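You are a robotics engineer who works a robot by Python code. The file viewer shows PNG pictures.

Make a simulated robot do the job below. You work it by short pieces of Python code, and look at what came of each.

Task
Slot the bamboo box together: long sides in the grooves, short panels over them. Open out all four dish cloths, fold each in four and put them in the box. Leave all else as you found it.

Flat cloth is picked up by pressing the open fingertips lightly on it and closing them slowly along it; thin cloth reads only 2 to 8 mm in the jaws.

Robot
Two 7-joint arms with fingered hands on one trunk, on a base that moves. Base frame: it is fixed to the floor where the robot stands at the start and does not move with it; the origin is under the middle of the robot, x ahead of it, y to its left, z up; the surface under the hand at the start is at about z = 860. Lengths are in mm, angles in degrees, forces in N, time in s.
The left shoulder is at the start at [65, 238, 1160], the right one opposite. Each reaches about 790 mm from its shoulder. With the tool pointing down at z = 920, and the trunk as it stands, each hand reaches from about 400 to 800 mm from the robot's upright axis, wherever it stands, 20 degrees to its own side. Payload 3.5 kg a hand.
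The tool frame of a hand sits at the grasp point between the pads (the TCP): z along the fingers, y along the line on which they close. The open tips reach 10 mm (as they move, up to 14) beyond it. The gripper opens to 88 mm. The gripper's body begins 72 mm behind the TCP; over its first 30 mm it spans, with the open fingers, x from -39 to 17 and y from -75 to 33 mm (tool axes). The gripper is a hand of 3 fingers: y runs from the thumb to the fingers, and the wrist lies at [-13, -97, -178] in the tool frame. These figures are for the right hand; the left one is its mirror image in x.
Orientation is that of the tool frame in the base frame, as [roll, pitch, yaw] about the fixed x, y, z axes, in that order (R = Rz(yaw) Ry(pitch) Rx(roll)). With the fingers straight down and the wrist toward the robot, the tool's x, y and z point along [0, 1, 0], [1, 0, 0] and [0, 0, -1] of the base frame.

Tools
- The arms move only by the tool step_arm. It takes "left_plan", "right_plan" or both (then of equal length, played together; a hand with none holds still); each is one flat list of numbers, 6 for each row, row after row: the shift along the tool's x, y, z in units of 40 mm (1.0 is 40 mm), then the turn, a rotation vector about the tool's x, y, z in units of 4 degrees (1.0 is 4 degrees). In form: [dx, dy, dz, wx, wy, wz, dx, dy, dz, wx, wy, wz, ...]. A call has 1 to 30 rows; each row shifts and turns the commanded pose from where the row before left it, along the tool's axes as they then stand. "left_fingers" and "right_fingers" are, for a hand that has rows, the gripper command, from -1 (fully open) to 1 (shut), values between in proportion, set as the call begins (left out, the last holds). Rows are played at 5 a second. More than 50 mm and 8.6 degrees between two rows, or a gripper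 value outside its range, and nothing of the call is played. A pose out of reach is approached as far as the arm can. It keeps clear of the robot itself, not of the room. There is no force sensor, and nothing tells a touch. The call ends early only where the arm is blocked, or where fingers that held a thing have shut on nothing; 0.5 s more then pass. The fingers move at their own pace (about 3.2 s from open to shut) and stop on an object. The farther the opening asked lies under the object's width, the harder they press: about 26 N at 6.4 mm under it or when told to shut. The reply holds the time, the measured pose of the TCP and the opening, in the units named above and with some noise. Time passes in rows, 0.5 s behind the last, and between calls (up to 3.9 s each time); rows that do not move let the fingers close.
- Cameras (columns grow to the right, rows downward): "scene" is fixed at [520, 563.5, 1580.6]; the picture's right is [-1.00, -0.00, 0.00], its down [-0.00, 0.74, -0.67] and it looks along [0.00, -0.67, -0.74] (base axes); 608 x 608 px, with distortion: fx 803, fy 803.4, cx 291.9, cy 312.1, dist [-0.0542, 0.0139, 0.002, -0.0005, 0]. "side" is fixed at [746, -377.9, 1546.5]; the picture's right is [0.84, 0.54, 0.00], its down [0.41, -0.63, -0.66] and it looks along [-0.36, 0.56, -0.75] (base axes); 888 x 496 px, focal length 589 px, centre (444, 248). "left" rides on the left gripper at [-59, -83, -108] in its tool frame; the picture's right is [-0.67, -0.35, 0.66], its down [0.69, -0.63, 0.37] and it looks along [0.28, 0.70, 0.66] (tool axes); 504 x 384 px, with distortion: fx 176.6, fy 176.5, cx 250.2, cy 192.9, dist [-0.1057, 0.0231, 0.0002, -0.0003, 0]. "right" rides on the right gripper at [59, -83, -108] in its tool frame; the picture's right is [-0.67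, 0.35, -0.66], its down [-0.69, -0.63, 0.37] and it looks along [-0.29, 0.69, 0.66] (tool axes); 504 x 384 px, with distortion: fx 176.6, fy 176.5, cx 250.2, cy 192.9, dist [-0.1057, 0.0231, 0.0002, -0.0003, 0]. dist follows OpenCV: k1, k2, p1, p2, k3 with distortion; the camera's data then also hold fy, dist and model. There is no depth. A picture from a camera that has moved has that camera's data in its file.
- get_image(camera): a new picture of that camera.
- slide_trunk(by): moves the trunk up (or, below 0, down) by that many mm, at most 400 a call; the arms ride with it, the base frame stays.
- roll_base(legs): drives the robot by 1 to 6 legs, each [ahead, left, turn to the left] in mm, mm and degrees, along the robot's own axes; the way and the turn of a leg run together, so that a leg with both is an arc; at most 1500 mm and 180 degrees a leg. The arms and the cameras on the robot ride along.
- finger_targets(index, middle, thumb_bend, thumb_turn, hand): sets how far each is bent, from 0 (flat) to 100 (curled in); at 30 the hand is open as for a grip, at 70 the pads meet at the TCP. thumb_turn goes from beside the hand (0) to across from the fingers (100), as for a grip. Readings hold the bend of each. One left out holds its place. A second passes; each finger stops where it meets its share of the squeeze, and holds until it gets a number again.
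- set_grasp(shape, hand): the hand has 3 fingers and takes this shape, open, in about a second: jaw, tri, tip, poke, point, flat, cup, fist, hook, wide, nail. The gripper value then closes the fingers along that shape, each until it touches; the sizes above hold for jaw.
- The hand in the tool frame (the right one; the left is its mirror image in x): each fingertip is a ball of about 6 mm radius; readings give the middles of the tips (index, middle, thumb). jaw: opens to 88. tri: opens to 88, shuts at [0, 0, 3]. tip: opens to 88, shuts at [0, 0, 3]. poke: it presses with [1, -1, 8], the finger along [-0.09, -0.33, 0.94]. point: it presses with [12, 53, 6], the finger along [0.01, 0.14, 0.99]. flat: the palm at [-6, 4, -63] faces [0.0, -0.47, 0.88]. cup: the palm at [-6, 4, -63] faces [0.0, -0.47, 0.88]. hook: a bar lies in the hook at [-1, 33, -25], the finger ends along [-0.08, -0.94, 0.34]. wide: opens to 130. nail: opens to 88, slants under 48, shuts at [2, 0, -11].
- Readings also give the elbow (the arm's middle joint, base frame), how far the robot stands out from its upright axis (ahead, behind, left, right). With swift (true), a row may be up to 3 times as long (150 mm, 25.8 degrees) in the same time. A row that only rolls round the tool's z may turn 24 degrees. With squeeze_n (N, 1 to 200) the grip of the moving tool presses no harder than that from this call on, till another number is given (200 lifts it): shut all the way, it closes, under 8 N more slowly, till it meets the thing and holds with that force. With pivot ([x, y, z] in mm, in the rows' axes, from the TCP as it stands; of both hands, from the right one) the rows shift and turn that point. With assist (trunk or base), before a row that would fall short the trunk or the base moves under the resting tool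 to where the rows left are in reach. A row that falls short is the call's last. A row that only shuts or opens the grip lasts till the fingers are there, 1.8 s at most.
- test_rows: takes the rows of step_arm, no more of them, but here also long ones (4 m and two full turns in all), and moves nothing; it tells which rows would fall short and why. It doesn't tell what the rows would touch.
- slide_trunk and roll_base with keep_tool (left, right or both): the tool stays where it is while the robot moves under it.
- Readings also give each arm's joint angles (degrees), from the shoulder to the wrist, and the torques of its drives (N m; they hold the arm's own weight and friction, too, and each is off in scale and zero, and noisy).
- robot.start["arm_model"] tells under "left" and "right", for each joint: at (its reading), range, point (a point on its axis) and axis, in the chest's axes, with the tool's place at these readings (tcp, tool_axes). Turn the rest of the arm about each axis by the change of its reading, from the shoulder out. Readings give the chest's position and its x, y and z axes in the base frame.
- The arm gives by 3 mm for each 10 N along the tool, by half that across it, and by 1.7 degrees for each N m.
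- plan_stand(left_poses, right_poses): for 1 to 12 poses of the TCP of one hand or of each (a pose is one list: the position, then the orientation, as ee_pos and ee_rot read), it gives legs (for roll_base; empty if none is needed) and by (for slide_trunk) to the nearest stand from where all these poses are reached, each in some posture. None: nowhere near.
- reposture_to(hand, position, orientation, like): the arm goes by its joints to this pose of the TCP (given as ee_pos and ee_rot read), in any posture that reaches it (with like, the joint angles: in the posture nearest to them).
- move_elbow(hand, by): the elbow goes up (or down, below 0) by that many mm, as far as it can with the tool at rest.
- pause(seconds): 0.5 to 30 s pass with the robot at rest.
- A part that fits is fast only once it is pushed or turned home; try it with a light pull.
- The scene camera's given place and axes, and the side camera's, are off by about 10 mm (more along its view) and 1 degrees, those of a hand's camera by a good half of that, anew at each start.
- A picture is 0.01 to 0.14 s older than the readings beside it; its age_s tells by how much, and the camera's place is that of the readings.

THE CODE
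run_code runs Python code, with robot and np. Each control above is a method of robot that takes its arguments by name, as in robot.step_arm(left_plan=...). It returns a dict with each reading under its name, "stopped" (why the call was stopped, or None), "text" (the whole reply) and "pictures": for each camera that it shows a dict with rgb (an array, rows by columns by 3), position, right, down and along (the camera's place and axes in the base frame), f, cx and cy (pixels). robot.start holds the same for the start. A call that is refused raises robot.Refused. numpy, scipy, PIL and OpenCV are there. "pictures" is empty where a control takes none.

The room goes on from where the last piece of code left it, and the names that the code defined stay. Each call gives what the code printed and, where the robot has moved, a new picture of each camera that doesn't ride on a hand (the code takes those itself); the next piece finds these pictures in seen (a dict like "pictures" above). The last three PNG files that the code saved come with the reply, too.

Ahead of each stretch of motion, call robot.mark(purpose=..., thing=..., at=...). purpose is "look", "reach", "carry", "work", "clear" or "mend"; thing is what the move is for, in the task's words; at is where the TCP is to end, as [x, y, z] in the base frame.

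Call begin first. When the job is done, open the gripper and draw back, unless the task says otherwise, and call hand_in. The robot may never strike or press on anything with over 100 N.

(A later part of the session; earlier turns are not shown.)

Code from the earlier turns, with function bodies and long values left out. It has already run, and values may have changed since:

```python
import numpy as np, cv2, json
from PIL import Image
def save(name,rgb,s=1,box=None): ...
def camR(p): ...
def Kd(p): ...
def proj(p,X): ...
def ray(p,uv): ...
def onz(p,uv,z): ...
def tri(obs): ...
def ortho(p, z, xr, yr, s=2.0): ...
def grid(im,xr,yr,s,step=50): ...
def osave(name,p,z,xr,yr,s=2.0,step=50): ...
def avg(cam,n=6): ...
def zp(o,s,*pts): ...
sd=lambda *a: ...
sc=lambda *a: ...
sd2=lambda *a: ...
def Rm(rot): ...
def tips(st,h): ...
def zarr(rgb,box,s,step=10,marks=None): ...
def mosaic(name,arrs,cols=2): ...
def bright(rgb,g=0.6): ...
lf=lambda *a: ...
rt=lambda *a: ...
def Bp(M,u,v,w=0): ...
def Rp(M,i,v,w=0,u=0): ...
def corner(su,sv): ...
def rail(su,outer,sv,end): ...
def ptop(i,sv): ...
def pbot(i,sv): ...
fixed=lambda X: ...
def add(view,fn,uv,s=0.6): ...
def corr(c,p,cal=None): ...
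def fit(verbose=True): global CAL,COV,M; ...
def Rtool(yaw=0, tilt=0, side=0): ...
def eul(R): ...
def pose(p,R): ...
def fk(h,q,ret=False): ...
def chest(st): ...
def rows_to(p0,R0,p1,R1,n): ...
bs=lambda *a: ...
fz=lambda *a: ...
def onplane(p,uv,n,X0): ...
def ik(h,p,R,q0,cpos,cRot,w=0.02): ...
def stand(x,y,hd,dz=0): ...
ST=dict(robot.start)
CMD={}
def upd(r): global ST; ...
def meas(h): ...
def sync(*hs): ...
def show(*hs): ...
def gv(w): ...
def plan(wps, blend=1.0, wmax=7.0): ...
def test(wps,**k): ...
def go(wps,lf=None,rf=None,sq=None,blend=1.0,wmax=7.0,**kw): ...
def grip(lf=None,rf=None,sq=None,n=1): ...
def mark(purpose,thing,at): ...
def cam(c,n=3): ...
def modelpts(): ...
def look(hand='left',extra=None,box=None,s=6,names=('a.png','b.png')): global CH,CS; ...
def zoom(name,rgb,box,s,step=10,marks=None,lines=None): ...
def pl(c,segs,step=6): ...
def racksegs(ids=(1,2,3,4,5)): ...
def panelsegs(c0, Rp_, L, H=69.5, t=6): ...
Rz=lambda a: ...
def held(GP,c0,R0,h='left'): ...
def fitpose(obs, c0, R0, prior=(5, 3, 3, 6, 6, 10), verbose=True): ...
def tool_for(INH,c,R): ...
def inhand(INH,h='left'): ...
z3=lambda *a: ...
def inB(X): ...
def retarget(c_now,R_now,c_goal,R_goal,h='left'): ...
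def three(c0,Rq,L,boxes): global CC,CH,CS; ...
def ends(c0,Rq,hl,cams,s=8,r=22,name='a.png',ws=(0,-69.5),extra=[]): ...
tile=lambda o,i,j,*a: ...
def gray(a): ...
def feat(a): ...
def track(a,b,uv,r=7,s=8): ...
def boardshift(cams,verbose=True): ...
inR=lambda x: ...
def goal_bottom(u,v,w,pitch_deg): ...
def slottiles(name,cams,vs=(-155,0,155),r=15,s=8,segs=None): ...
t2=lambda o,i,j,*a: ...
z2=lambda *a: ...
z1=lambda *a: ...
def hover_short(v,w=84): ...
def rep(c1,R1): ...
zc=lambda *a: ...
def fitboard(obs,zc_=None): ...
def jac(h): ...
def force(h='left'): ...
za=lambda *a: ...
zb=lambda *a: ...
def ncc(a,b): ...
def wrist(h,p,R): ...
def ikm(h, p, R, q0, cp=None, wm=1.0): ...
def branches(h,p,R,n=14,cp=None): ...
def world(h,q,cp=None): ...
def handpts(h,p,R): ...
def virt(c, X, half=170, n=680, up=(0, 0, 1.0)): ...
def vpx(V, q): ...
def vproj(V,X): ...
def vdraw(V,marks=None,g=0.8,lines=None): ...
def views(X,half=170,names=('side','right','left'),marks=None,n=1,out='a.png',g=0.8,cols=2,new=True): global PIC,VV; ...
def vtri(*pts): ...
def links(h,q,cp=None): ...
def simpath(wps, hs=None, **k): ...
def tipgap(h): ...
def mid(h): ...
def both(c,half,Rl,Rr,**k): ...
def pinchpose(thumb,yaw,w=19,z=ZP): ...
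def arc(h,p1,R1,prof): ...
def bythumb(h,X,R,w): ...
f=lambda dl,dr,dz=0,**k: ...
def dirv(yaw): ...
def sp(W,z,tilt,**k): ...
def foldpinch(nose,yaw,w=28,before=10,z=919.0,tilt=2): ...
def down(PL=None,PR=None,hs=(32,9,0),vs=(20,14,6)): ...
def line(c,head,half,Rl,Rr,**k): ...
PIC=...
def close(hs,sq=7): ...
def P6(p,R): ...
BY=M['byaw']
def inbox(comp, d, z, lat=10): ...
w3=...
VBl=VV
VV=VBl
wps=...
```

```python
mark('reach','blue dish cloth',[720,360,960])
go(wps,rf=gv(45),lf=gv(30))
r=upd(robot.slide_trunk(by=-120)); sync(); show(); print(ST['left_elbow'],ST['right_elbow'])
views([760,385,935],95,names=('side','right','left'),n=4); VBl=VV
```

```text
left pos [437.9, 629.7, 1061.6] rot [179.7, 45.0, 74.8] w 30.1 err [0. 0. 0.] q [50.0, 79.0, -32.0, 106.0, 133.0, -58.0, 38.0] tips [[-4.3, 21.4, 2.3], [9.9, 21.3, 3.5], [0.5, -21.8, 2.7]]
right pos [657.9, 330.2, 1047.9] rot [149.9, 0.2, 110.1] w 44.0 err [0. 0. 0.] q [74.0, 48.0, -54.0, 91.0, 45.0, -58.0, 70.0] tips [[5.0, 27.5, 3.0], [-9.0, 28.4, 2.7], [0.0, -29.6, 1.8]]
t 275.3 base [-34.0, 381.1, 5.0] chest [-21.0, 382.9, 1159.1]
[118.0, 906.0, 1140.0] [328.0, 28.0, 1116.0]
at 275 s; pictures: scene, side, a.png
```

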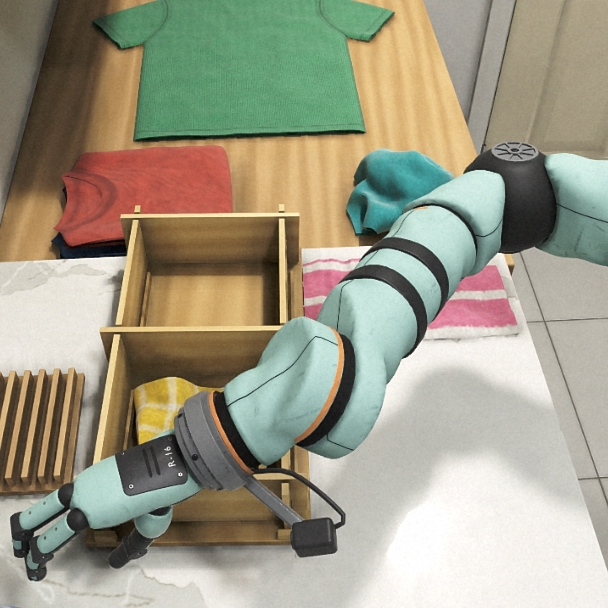

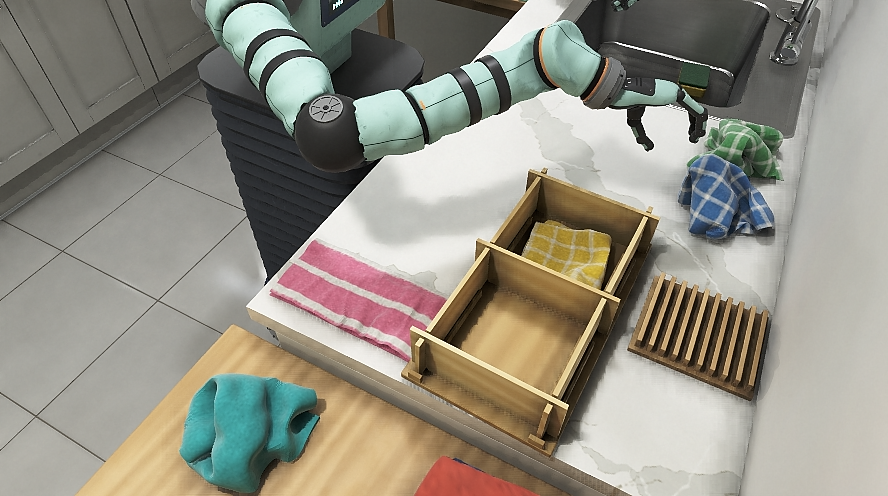

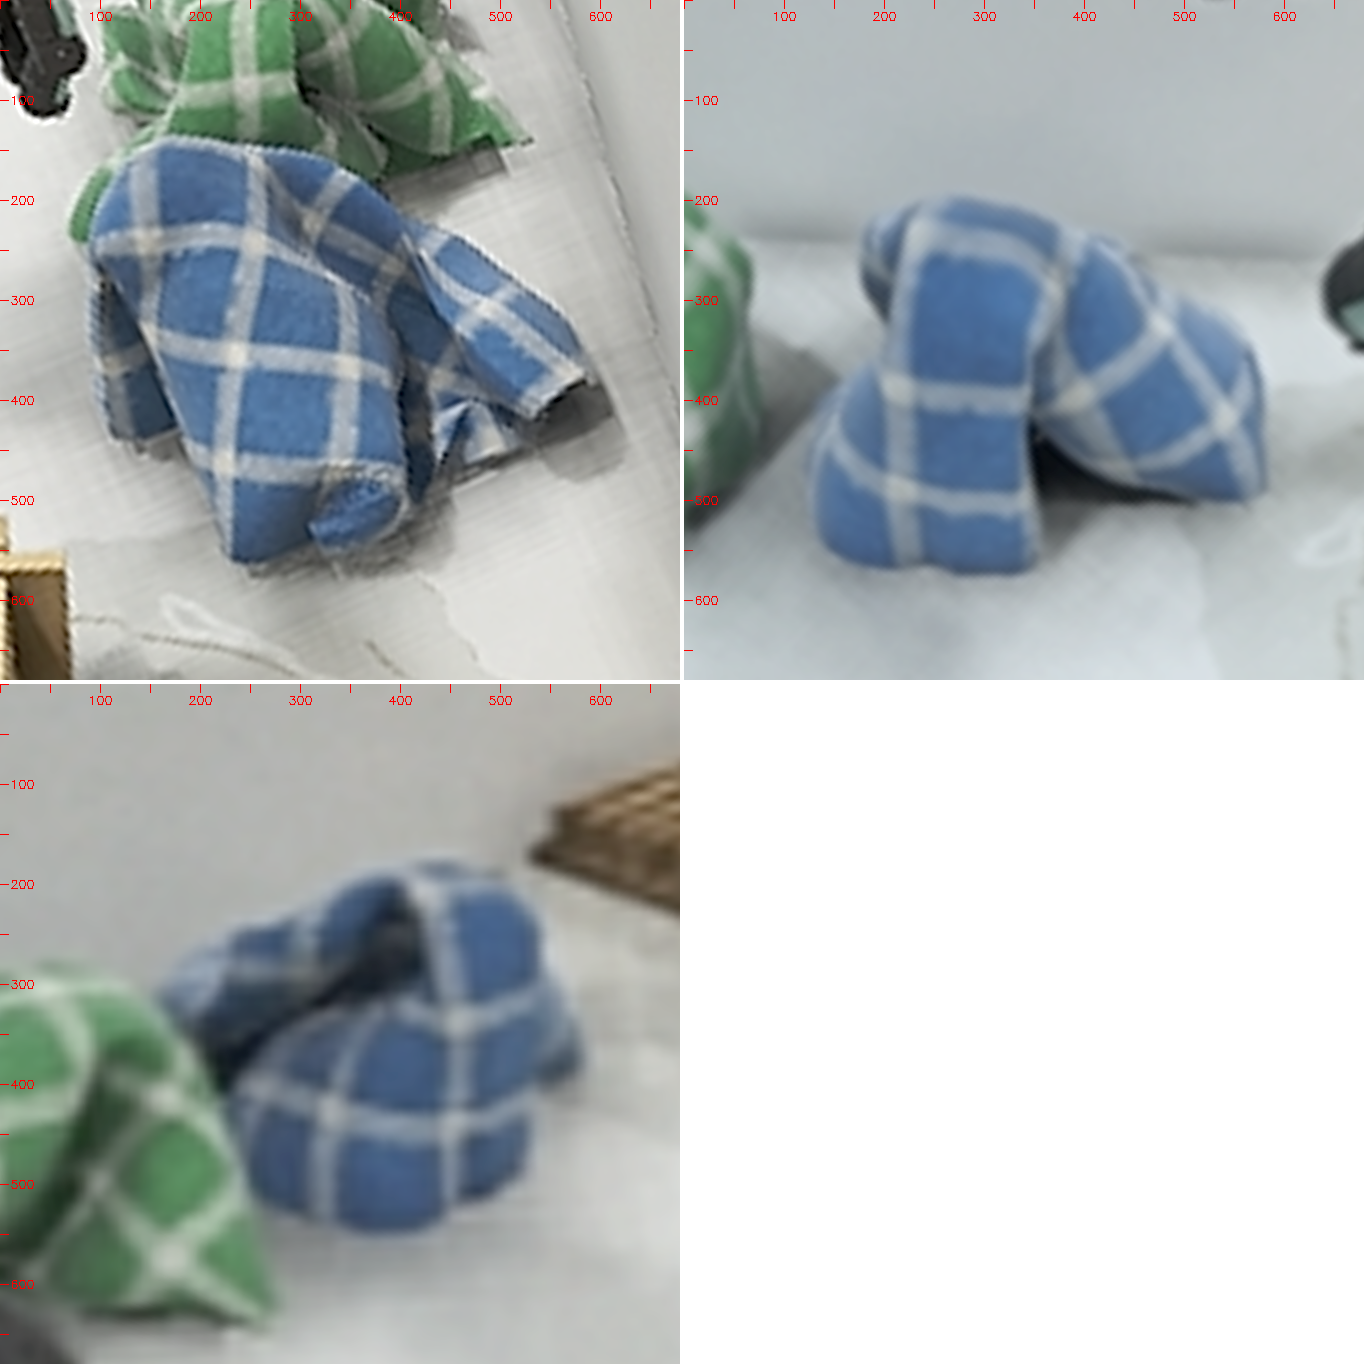

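```python
print(vtri((1,(215,390)),(2,(458,340))),vtri((1,(218,492)),(2,(455,437))),vtri((1,(220,565)),(2,(447,535))),vtri((1,(235,228)),(2,(420,205))))
print(vtri((0,(143,238)),(1,(372,280))), vtri((0,(255,238)),(1,(388,238))), vtri((1,(345,400)),(2,(540,320))))
Rg=Rtool(10,22); pg=np.array([708,392,950.])
wps=[{'right':(pg+[-8,-6,55],Rg),'v':25},{'right':(pg,Rg),'v':14}]
simpath(wps); test(wps)
print((pg+np.array([[0,-29,3],[0,28,3]])@Rg.T).round())
```

```text
(array([692.3, 400.7, 965.6]), [[0.1, -0.1], [0.0, 0.0]]) (array([690.8, 401.5, 938.9]), [[0.6, -0.5], [0.1, 0.3]]) (array([692.2, 403.2, 911.8]), [[-0.4, 0.4], [-0.1, -0.2]]) (array([709.7, 399.1, 995.1]), [[-0.0, 0.0], [-0.0, -0.0]])
(array([707.6, 368.9, 985.3]), [[0.7, -0.7], [-0.3, 1.0]]) (array([736.7, 370.1, 981.6]), [[-0.4, 0.4], [0.2, -0.5]]) (array([693.6, 373.1, 963.8]), [[-0.8, 0.7], [-0.2, -0.4]])
right lowest elbow [ 350.  152. 1091.] min wrist z 1079.0 max err 0.0 end q [ 79.  25. -60.  57.  39. -56.  74.]
9 rows: every row is in reach
[[683. 388. 936.]
 [735. 397. 958.]]
at 275 s; pictures: scene, side
```

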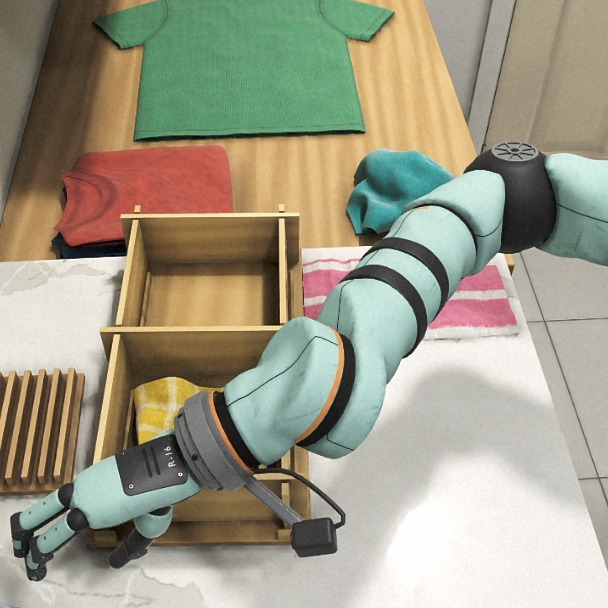

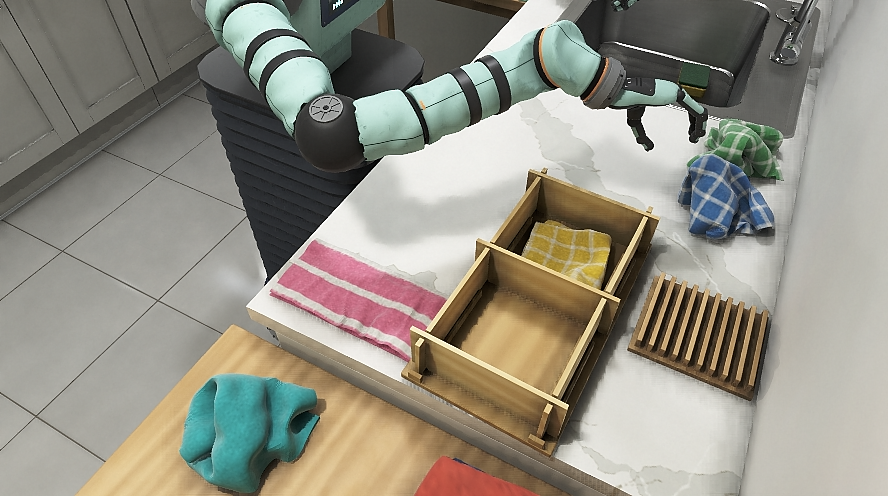

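```python
Rg=Rtool(8,15); pg=np.array([706,386,960.])
wps=[{'right':(pg+[-6,-6,60],Rg),'v':25},{'right':(pg,Rg),'v':14}]
if test(wps):
    mark('reach','blue dish cloth',pg)
    go(wps); close(['right']); show('right')
    views(pg,70,names=('side','right','left'),n=2)
```

```text
9 rows: every row is in reach
gap [14.4] 280.3
right pos [707.6, 386.5, 957.0] rot [165.3, -0.1, 97.8] w 0.0 err [ 1.6  0.5 -3. ] q [82.0, 24.0, -59.0, 53.0, 51.0, -63.0, 69.0] tips [[4.6, 2.5, 2.5], [-9.9, 3.5, 4.0], [-1.7, -11.4, 3.6]]
t 280.3 base [-34.1, 381.1, 5.0] chest [-20.4, 383.6, 1159.2]
at 280 s; pictures: scene, side, a.png
```

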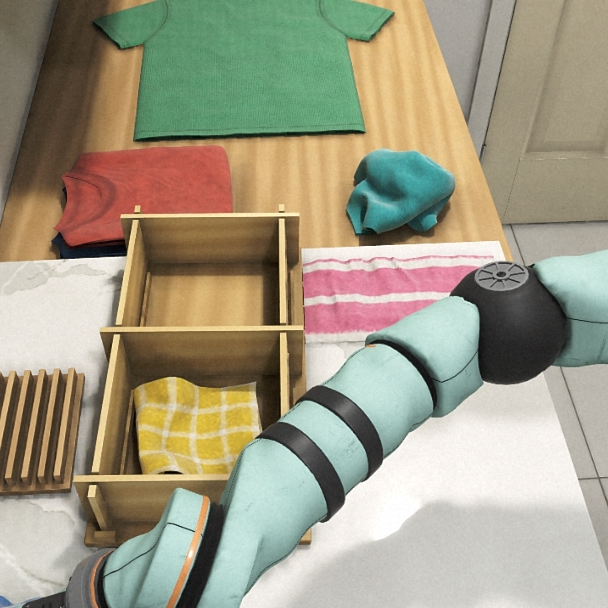

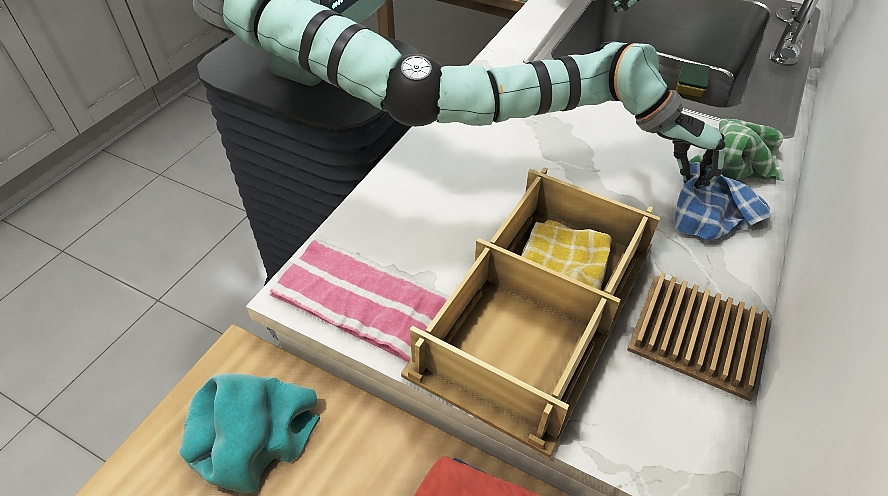

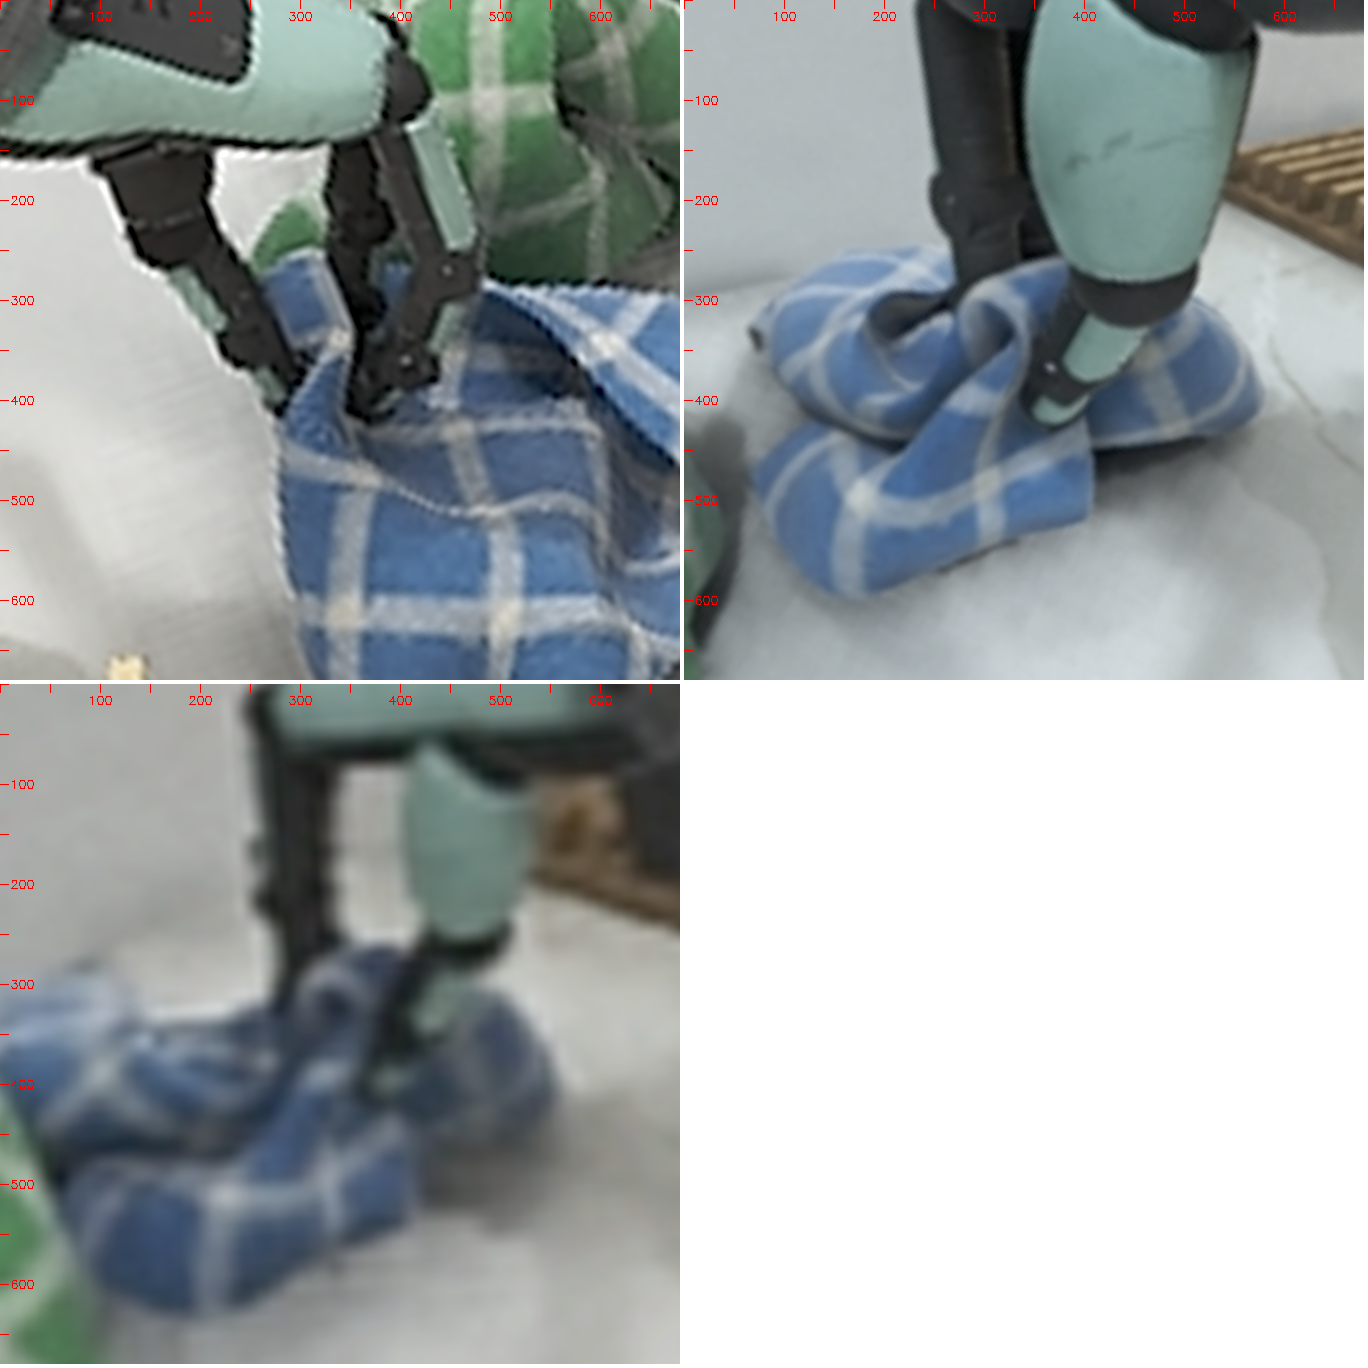

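```python
wps=[{'right':(pg+[-8,0,45],Rg),'v':20},{'right':([620,395,1070],Rtool(10,12)),'v':30},{'right':([530,410,1080],Rtool(15,10)),'v':30}]
if test(wps):
    mark('carry','blue dish cloth',[530,410,1200])
    go(wps); r=upd(robot.slide_trunk(by=120)); sync(); show(); print(tipgap('right'))
```

```text
10 rows: every row is in reach
left pos [440.3, 630.2, 1178.9] rot [179.9, 45.1, 74.8] w 30.1 err [0. 0. 0.] q [47.0, 69.0, -32.0, 97.0, 130.0, -65.0, 39.0] tips [[-4.3, 21.4, 2.3], [9.9, 21.3, 3.5], [0.5, -21.8, 2.7]]
right pos [532.0, 410.5, 1196.6] rot [170.2, -0.3, 105.0] w 0.0 err [0. 0. 0.] q [82.0, 36.0, -56.0, 94.0, 76.0, -98.0, 91.0] tips [[5.4, 1.4, 3.5], [-9.6, 2.7, 4.1], [0.2, -10.9, 3.9]]
t 285.0 base [-34.1, 381.1, 5.0] chest [-50.6, 380.7, 1280.2]
12.9
at 285 s; pictures: scene, side
```

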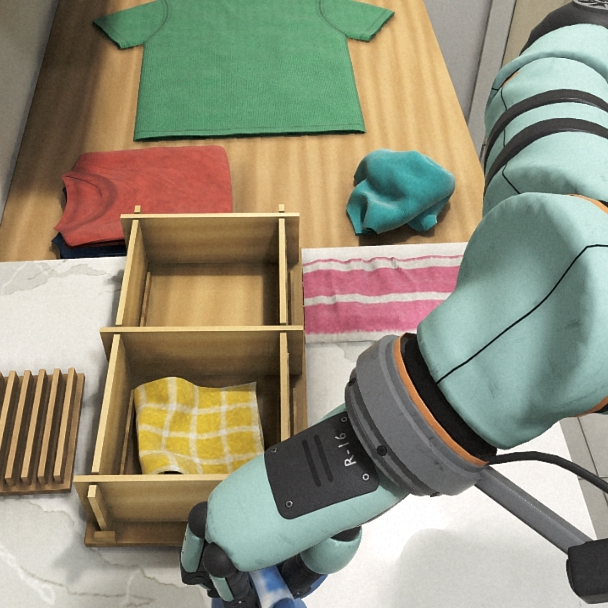

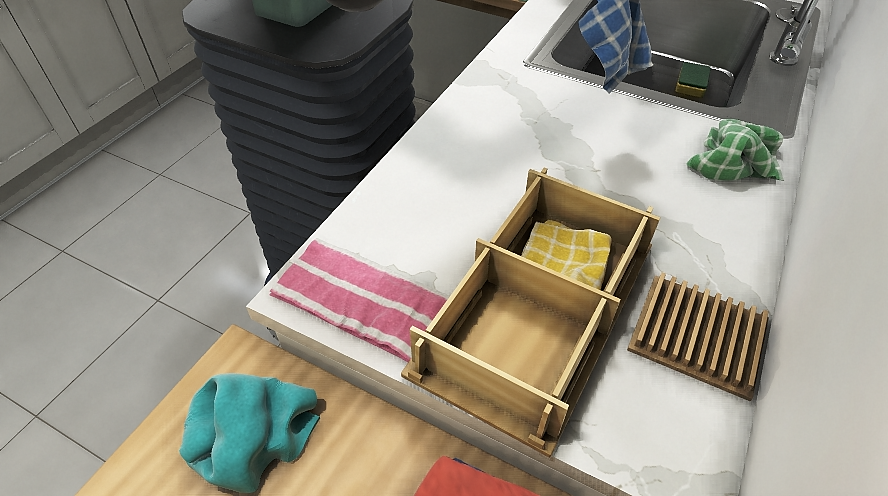

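```python
views([530,410,1090],140,names=('side','right','left','scene'),n=3)
```

```text
at 287 s; pictures: a.png
```

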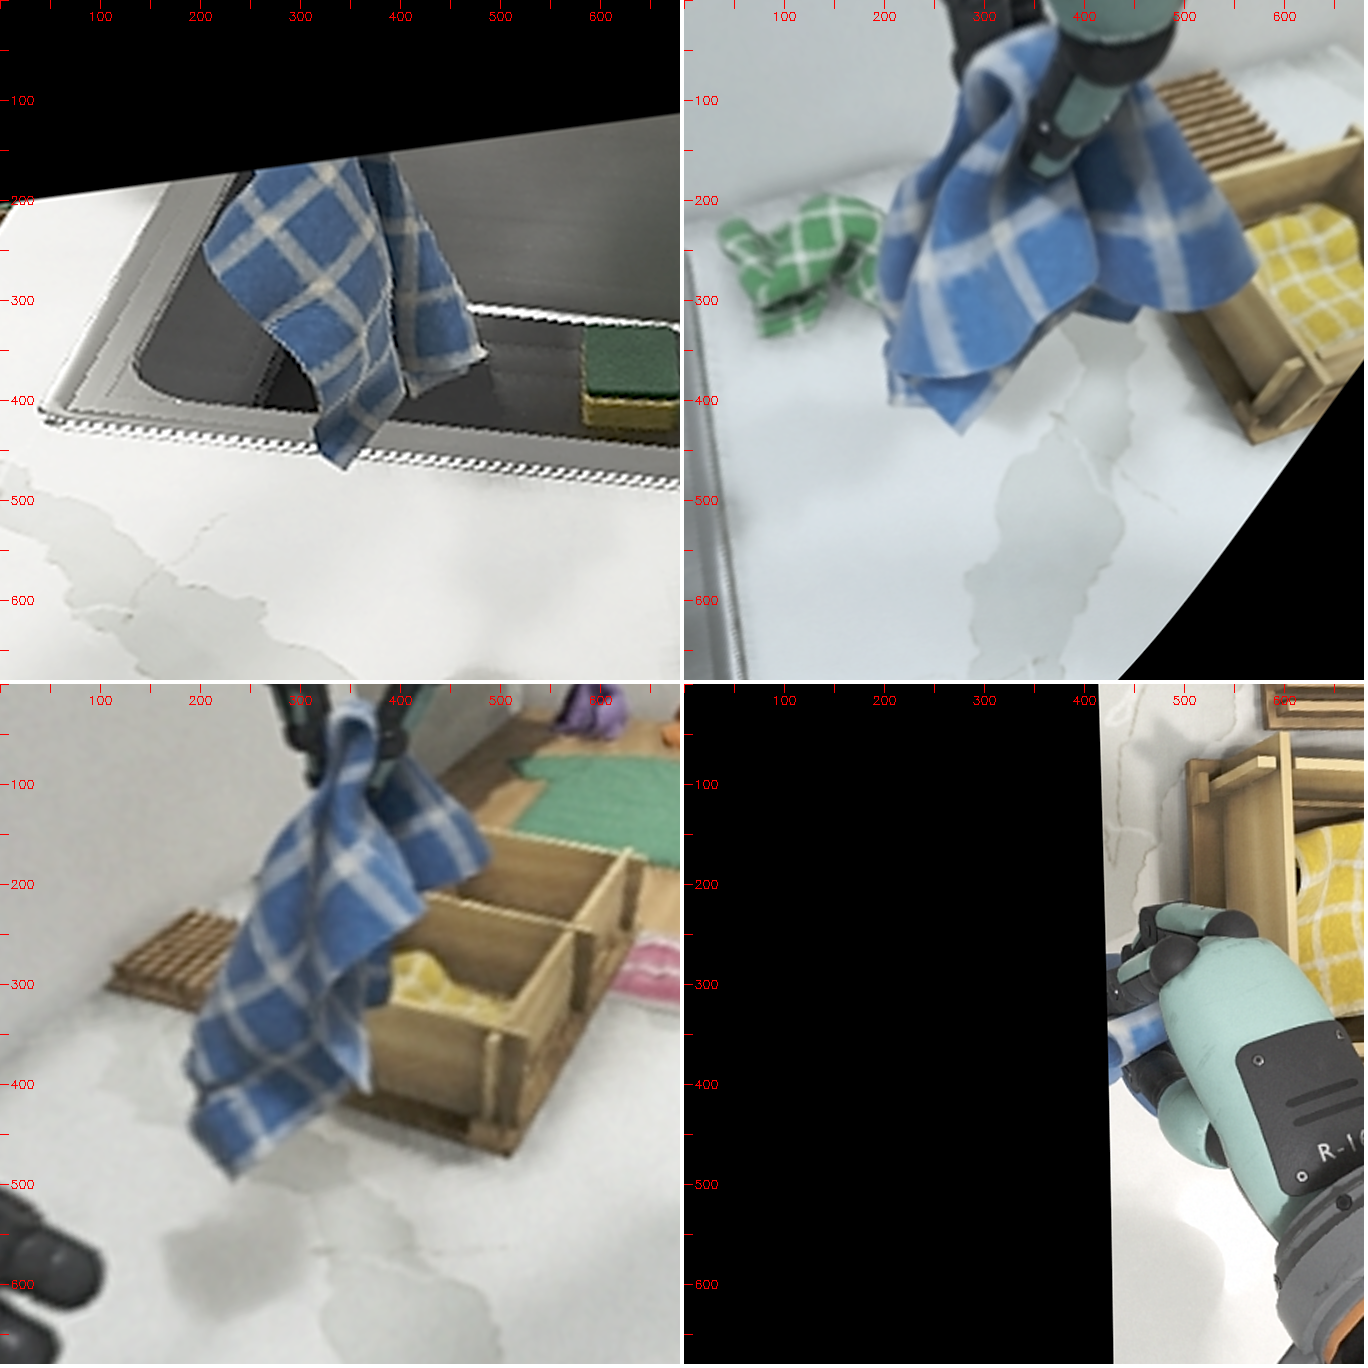

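```python
print('K1',vtri((1,(278,434)),(2,(368,408))))
print('K2',vtri((1,(205,405)),(2,(233,497))))
print('K3',vtri((0,(345,470)),(1,(445,322))))
views([545,445,1070],75,names=('side','right','left'),n=4,g=0.65)
```

```text
K1 (array([ 498.3,  444.4, 1089.3]), [[-0.1, 0.1], [-0.1, -0.1]])
K2 (array([ 540. ,  473.7, 1048.4]), [[0.8, -0.8], [0.4, 0.5]])
K3 (array([ 543.6,  355. , 1061.4]), [[-2.5, 0.4], [1.0, -2.6]])
at 287 s; pictures: a.png
```

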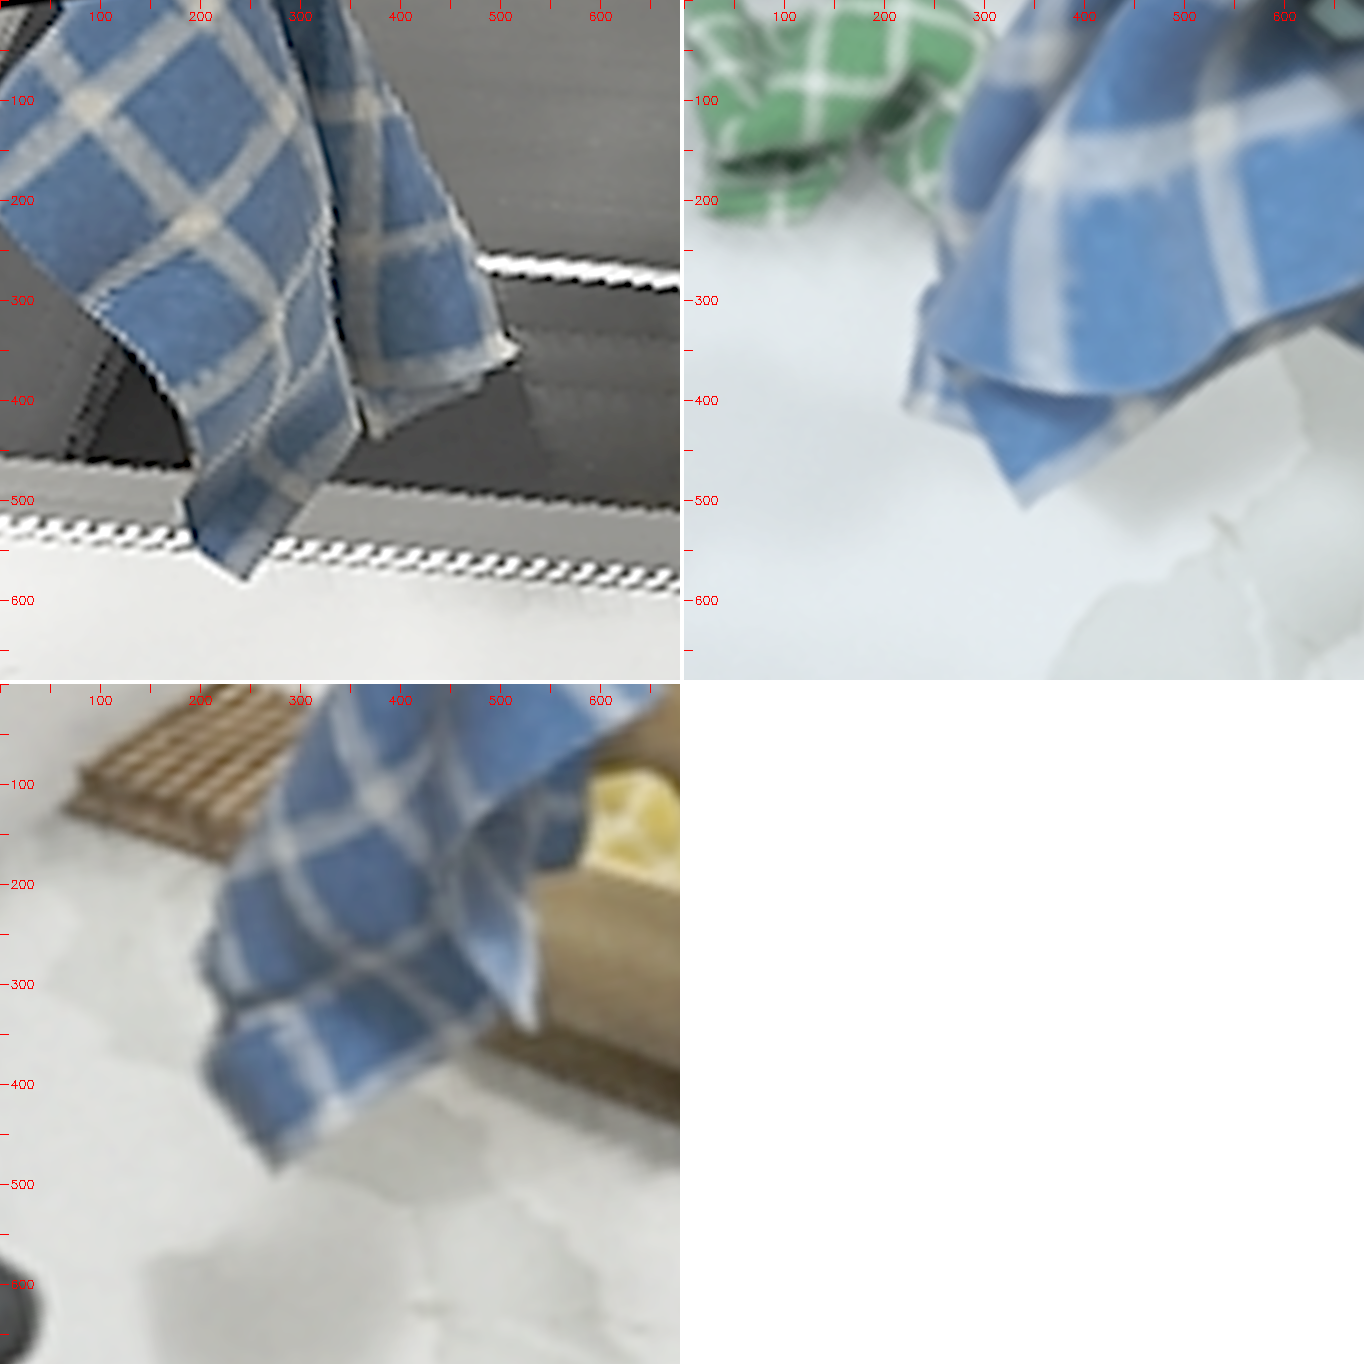

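```python
print('K1',vtri((1,(340,511)),(2,(535,348))))
print('K1 white edge cross',vtri((1,(445,425)),(2,(522,225))))
print('K1 col edge',vtri((1,(272,378)),(2,(450,250))))
print('lobe edge',vtri((1,(372,392)),(2,(470,140))))
print('K2',vtri((1,(222,410)),(2,(275,487))))
print('K2 col edge',vtri((1,(240,290)),(2,(205,385))))
print('K2 white stripe',vtri((1,(285,425)),(2,(338,415))))
def rayinfo(i,q):
    c,uv=vpx(VV[i],q); return ray(c,uv)
print(PIC['left']['position'],PIC['right']['position'])
a=zoom(None,bright(PIC['left']['rgb'],0.6),tuple(np.r_[proj(PIC['left'],[520,450,1090])-[45,45],proj(PIC['left'],[520,450,1090])+[45,45]]),10); Image.fromarray(a).save('a.png')
```

```text
K1 (array([ 497.2,  444.7, 1089. ]), [[-0.3, 0.3], [-0.1, -0.1]])
K1 white edge cross (array([ 510.6,  426.2, 1102.4]), [[1.0, -1.2], [0.6, 0.6]])
K1 col edge (array([ 511.5,  456.5, 1113.8]), [[-0.6, 0.6], [-0.3, -0.3]])
lobe edge (array([ 510.3,  441.1, 1126.5]), [[4.8, -5.5], [2.6, 2.6]])
K2 (array([ 540.3,  473.1, 1048.1]), [[1.0, -0.9], [0.6, 0.6]])
K2 col edge (array([ 563.4,  468.6, 1063.1]), [[0.5, -0.5], [0.3, 0.4]])
K2 white stripe (array([ 532.5,  457.9, 1060.6]), [[2.1, -2.2], [1.2, 1.3]])
[ 369.5861549   686.86747145 1293.41375394] [ 420.73628378  444.48095865 1287.70054952]
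at 287 s; pictures: a.png
```

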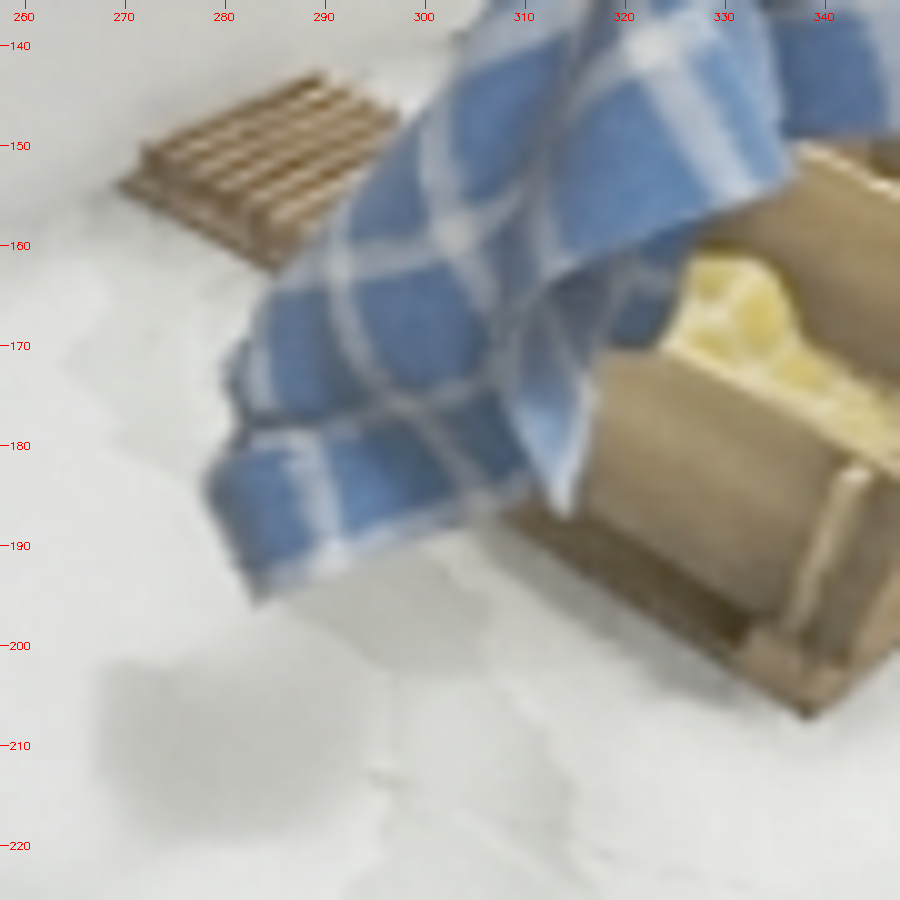

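```python
def Rzy(z,y):
    z=np.array(z,float); z/=np.linalg.norm(z); y=np.array(y,float); y-=z*(y@z); y/=np.linalg.norm(y); return np.c_[np.cross(y,z),y,z]
pr0,Rr=CMD['right']; RH=(np.array([535,420,1212.]),Rz(77)@Rr)
K=RH[0]+Rz(77)@(np.array([546,462,1062.])-pr0); print(K)
RLg=Rzy([0.17,-0.985,-0.05],[0.85,0.16,-0.5])
w1=[{'right':RH,'left':(K-110*RLg[:,2]+[0,0,20],RLg),'v':30,'w':7},{'left':(K-65*RLg[:,2],RLg),'v':22}]
simpath(w1+[{'left':(K,RLg)}])
if test(w1+[{'left':(K,RLg)},{'left':([500,450,1260],Rtool(-20,10,0)),'right':([480,250,1150],Rtool(30,0,45))}]):
    mark('reach','blue dish cloth',K)
    go(w1,lf=gv(28)); show()
```

```text
[ 487.96925642  445.22616021 1077.4       ]
left lowest elbow [ 152.  791. 1103.] min wrist z 1124.0 max err 0.0 end q [ 38.  39. -43.  99.  64. -32. 119.]
right lowest elbow [ 324.  110. 1252.] min wrist z 1356.0 max err 0.0 end q [  80.   25.  -33.   53.  125. -100.  -17.]
31 rows: every row is in reach
left pos [476.7, 509.6, 1081.9] rot [-95.9, 59.8, -175.4] w 28.5 err [-0.2  0.4  1.3] q [42.0, 55.0, -52.0, 103.0, 76.0, -19.0, 112.0] tips [[-5.1, 20.5, 2.9], [9.4, 20.6, 2.9], [-0.3, -21.1, 2.9]]
right pos [534.3, 419.9, 1213.5] rot [170.5, -0.4, -178.0] w 0.0 err [-0.7 -0.1  1.5] q [81.0, 27.0, -37.0, 55.0, 128.0, -98.0, -17.0] tips [[4.9, 2.6, 4.0], [-9.6, 2.7, 4.1], [0.2, -10.9, 3.9]]
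t 290.3 base [-34.1, 381.1, 5.0] chest [-50.7, 380.4, 1280.2]
at 291 s; pictures: scene, side
```

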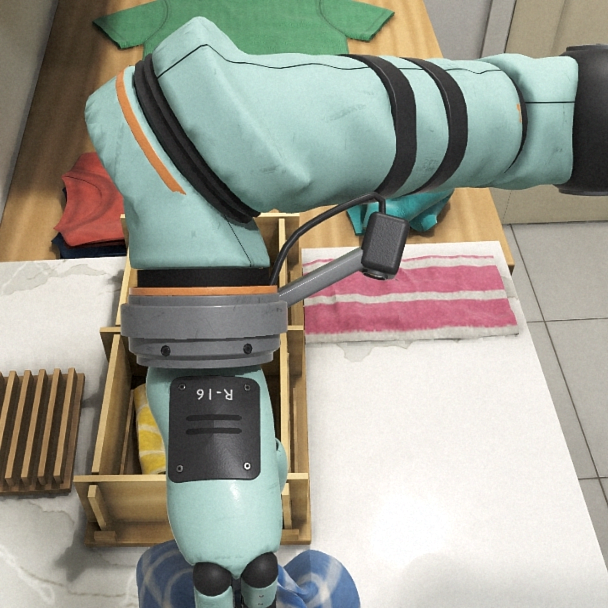

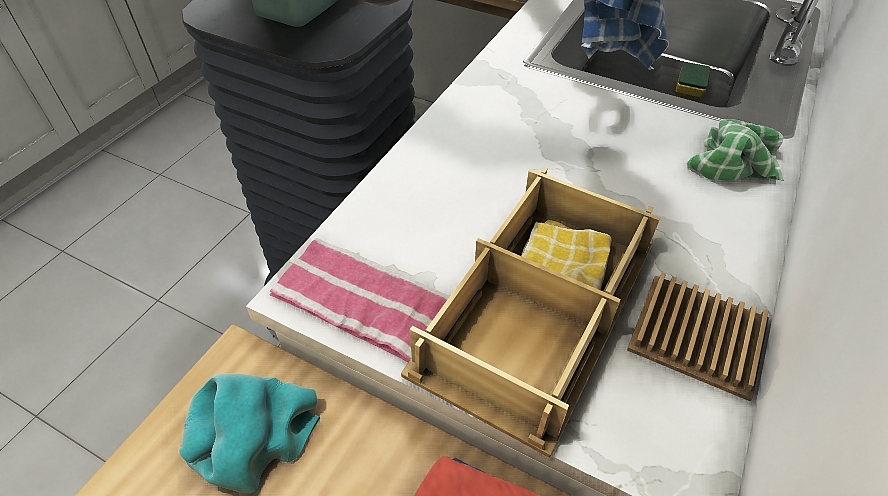

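```python
views(K,70,n=3,marks=np.vstack([tips(ST,'left'),K]),g=0.65)
```

```text
at 291 s; pictures: a.png
```

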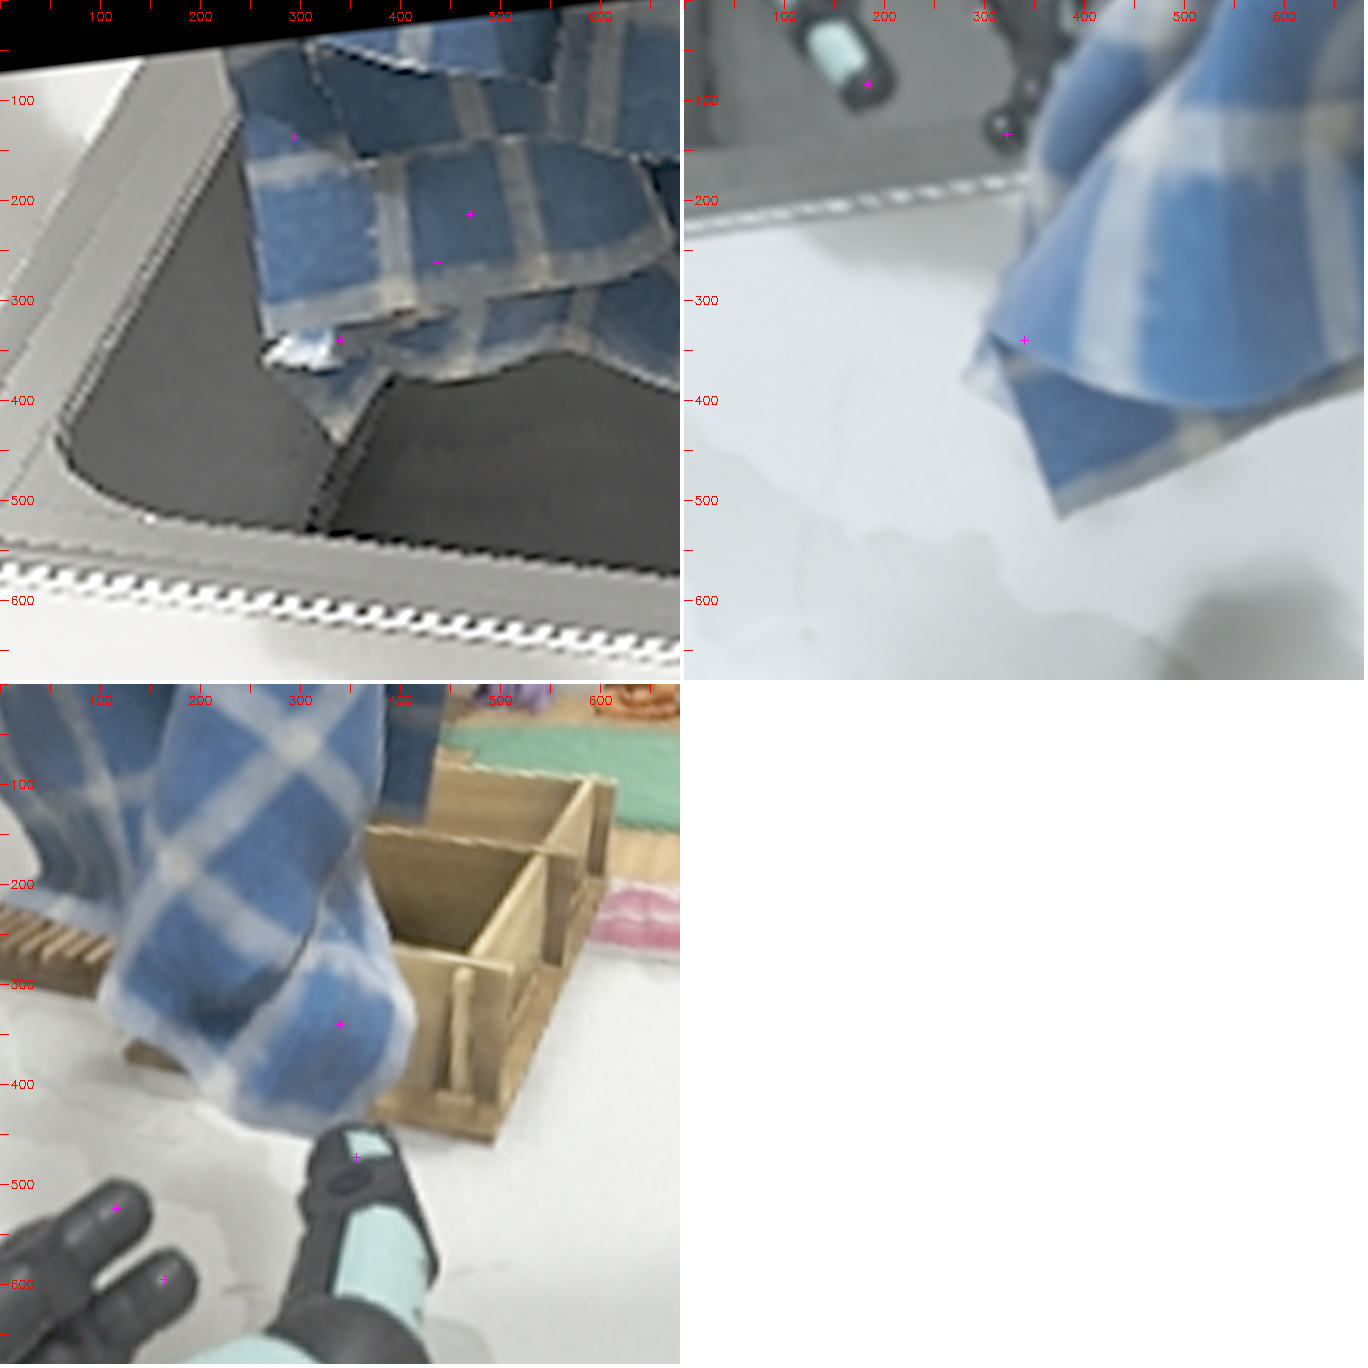

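```python
print('tip',vtri((0,(340,445)),(1,(278,378))),vtri((0,(340,445)),(2,(338,460))),vtri((0,(340,445)),(1,(278,378)),(2,(338,460))))
print('right edge',vtri((0,(268,358)),(2,(413,330))),vtri((1,(318,425)),(2,(413,330))))
print('left edge stripe',vtri((0,(472,372)),(2,(215,405))),vtri((0,(392,378)),(2,(215,405))))
print('left edge bend',vtri((0,(575,345)),(2,(98,322))),vtri((0,(472,372)),(2,(98,322))))
print(tips(ST,'left').round(1))
```

```text
tip (array([ 478.8,  458.3, 1042.4]), [[-3.2, 0.3], [3.4, 0.9]]) (array([ 486.7,  449.3, 1050. ]), [[-0.0, -0.0], [-0.0, -0.0]]) (array([ 481.9,  451.9, 1050.3]), [[-2.1, -1.8], [4.1, 3.4], [-1.6, 3.2]])
right edge (array([ 476. ,  434.3, 1077. ]), [[0.0, 0.0], [0.0, 0.0]]) (array([ 480.2,  427.8, 1073.2]), [[-1.4, -0.6], [0.0, -1.7]])
left edge stripe (array([ 510.7,  460.9, 1065. ]), [[-0.8, 0.1], [0.0, -1.1]]) (array([ 501.8,  460. , 1064.9]), [[4.7, -0.6], [-0.1, 6.4]])
left edge bend (array([ 535.9,  459.5, 1077.4]), [[1.2, -0.4], [-0.2, 1.5]]) (array([ 524.7,  457.4, 1075.3]), [[8.4, -2.4], [-1.0, 10.9]])
[[ 497.1  510.5 1075.9]
 [ 490.   509.9 1063.3]
 [ 459.4  503.1 1092.6]]
at 291 s; pictures: none, as the robot has not moved
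```

```python
pr0,Rr=CMD['right']; RH=(np.array([487,432,1213.]),Rz(15)@Rr)
K=RH[0]+Rz(15)@(np.array([492.7,448.2,1067.7])-pr0); print(K)
RLg=Rzy([-0.60,-0.80,-0.03],[0.74,-0.60,-0.28])
w1=[{'right':RH,'left':(K-75*RLg[:,2]+[0,8,-14],RLg),'v':20,'w':7},{'left':(K-48*RLg[:,2]+[0,0,-10],RLg),'v':16}]
simpath(w1+[{'left':(K,RLg)}])
if test(w1+[{'left':(K,RLg)},{'left':([500,450,1260],Rtool(-20,10,0)),'right':([480,250,1150],Rtool(30,0,45))}]):
    mark('reach','blue dish cloth',K)
    go(w1); show()
```

```text
[ 438.84264048  448.29106269 1068.7       ]
left lowest elbow [ 193.  729. 1100.] min wrist z 1079.0 max err 0.0 end q [ 44.  26. -31.  64. 144. -85.  43.]
right lowest elbow [ 328.  146. 1269.] min wrist z 1371.0 max err 0.0 end q [  81.   25.  -37.   58.  138. -107.  -20.]
25 rows: every row is in reach
left pos [467.5, 485.9, 1060.9] rot [-95.8, 73.7, 137.8] w 28.5 err [-0.1 -0.8  0.8] q [48.0, 23.0, -23.0, 51.0, 145.0, -97.0, 42.0] tips [[-5.1, 20.5, 2.9], [9.4, 20.6, 2.9], [-0.3, -21.1, 2.9]]
right pos [486.7, 431.5, 1214.0] rot [170.3, -0.4, -163.1] w 0.0 err [-0.3 -0.5  1. ] q [80.0, 26.0, -37.0, 60.0, 137.0, -107.0, -19.0] tips [[4.9, 2.6, 4.0], [-9.6, 2.7, 4.1], [0.2, -10.9, 3.9]]
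t 293.3 base [-34.1, 381.1, 5.0] chest [-50.1, 379.9, 1281.7]
at 293 s; pictures: scene, side
```

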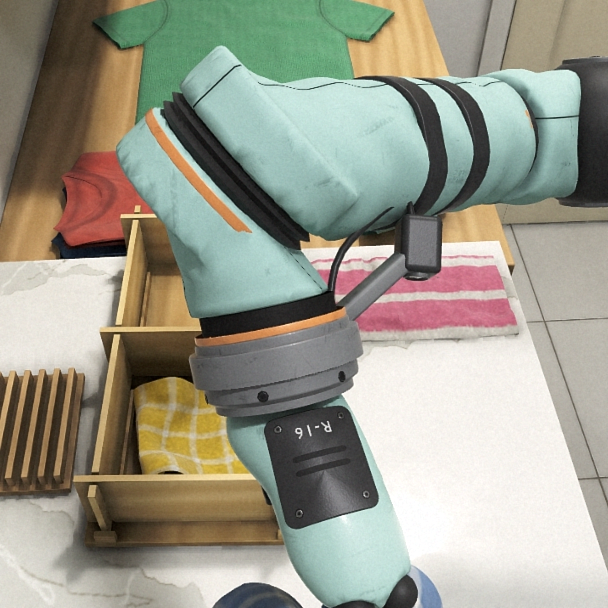

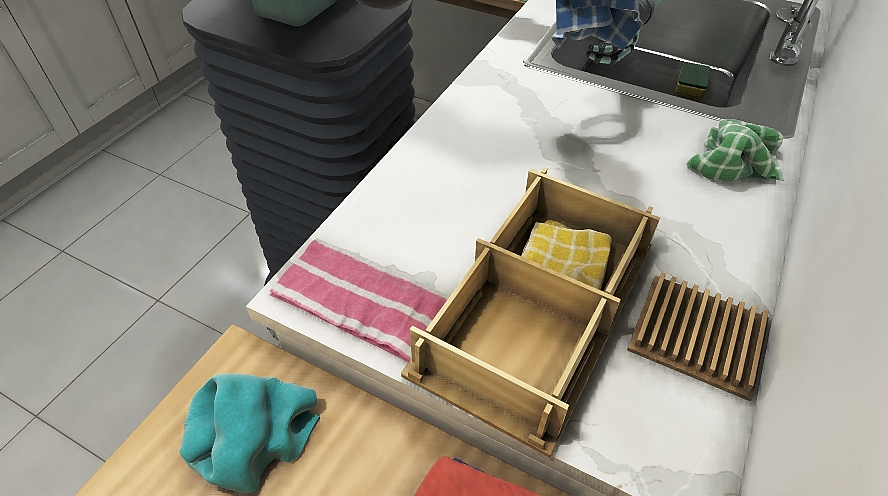

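```python
views(K,65,n=3,marks=np.vstack([tips(ST,'left'),K]),g=0.65)
```

```text
at 293 s; pictures: a.png
```

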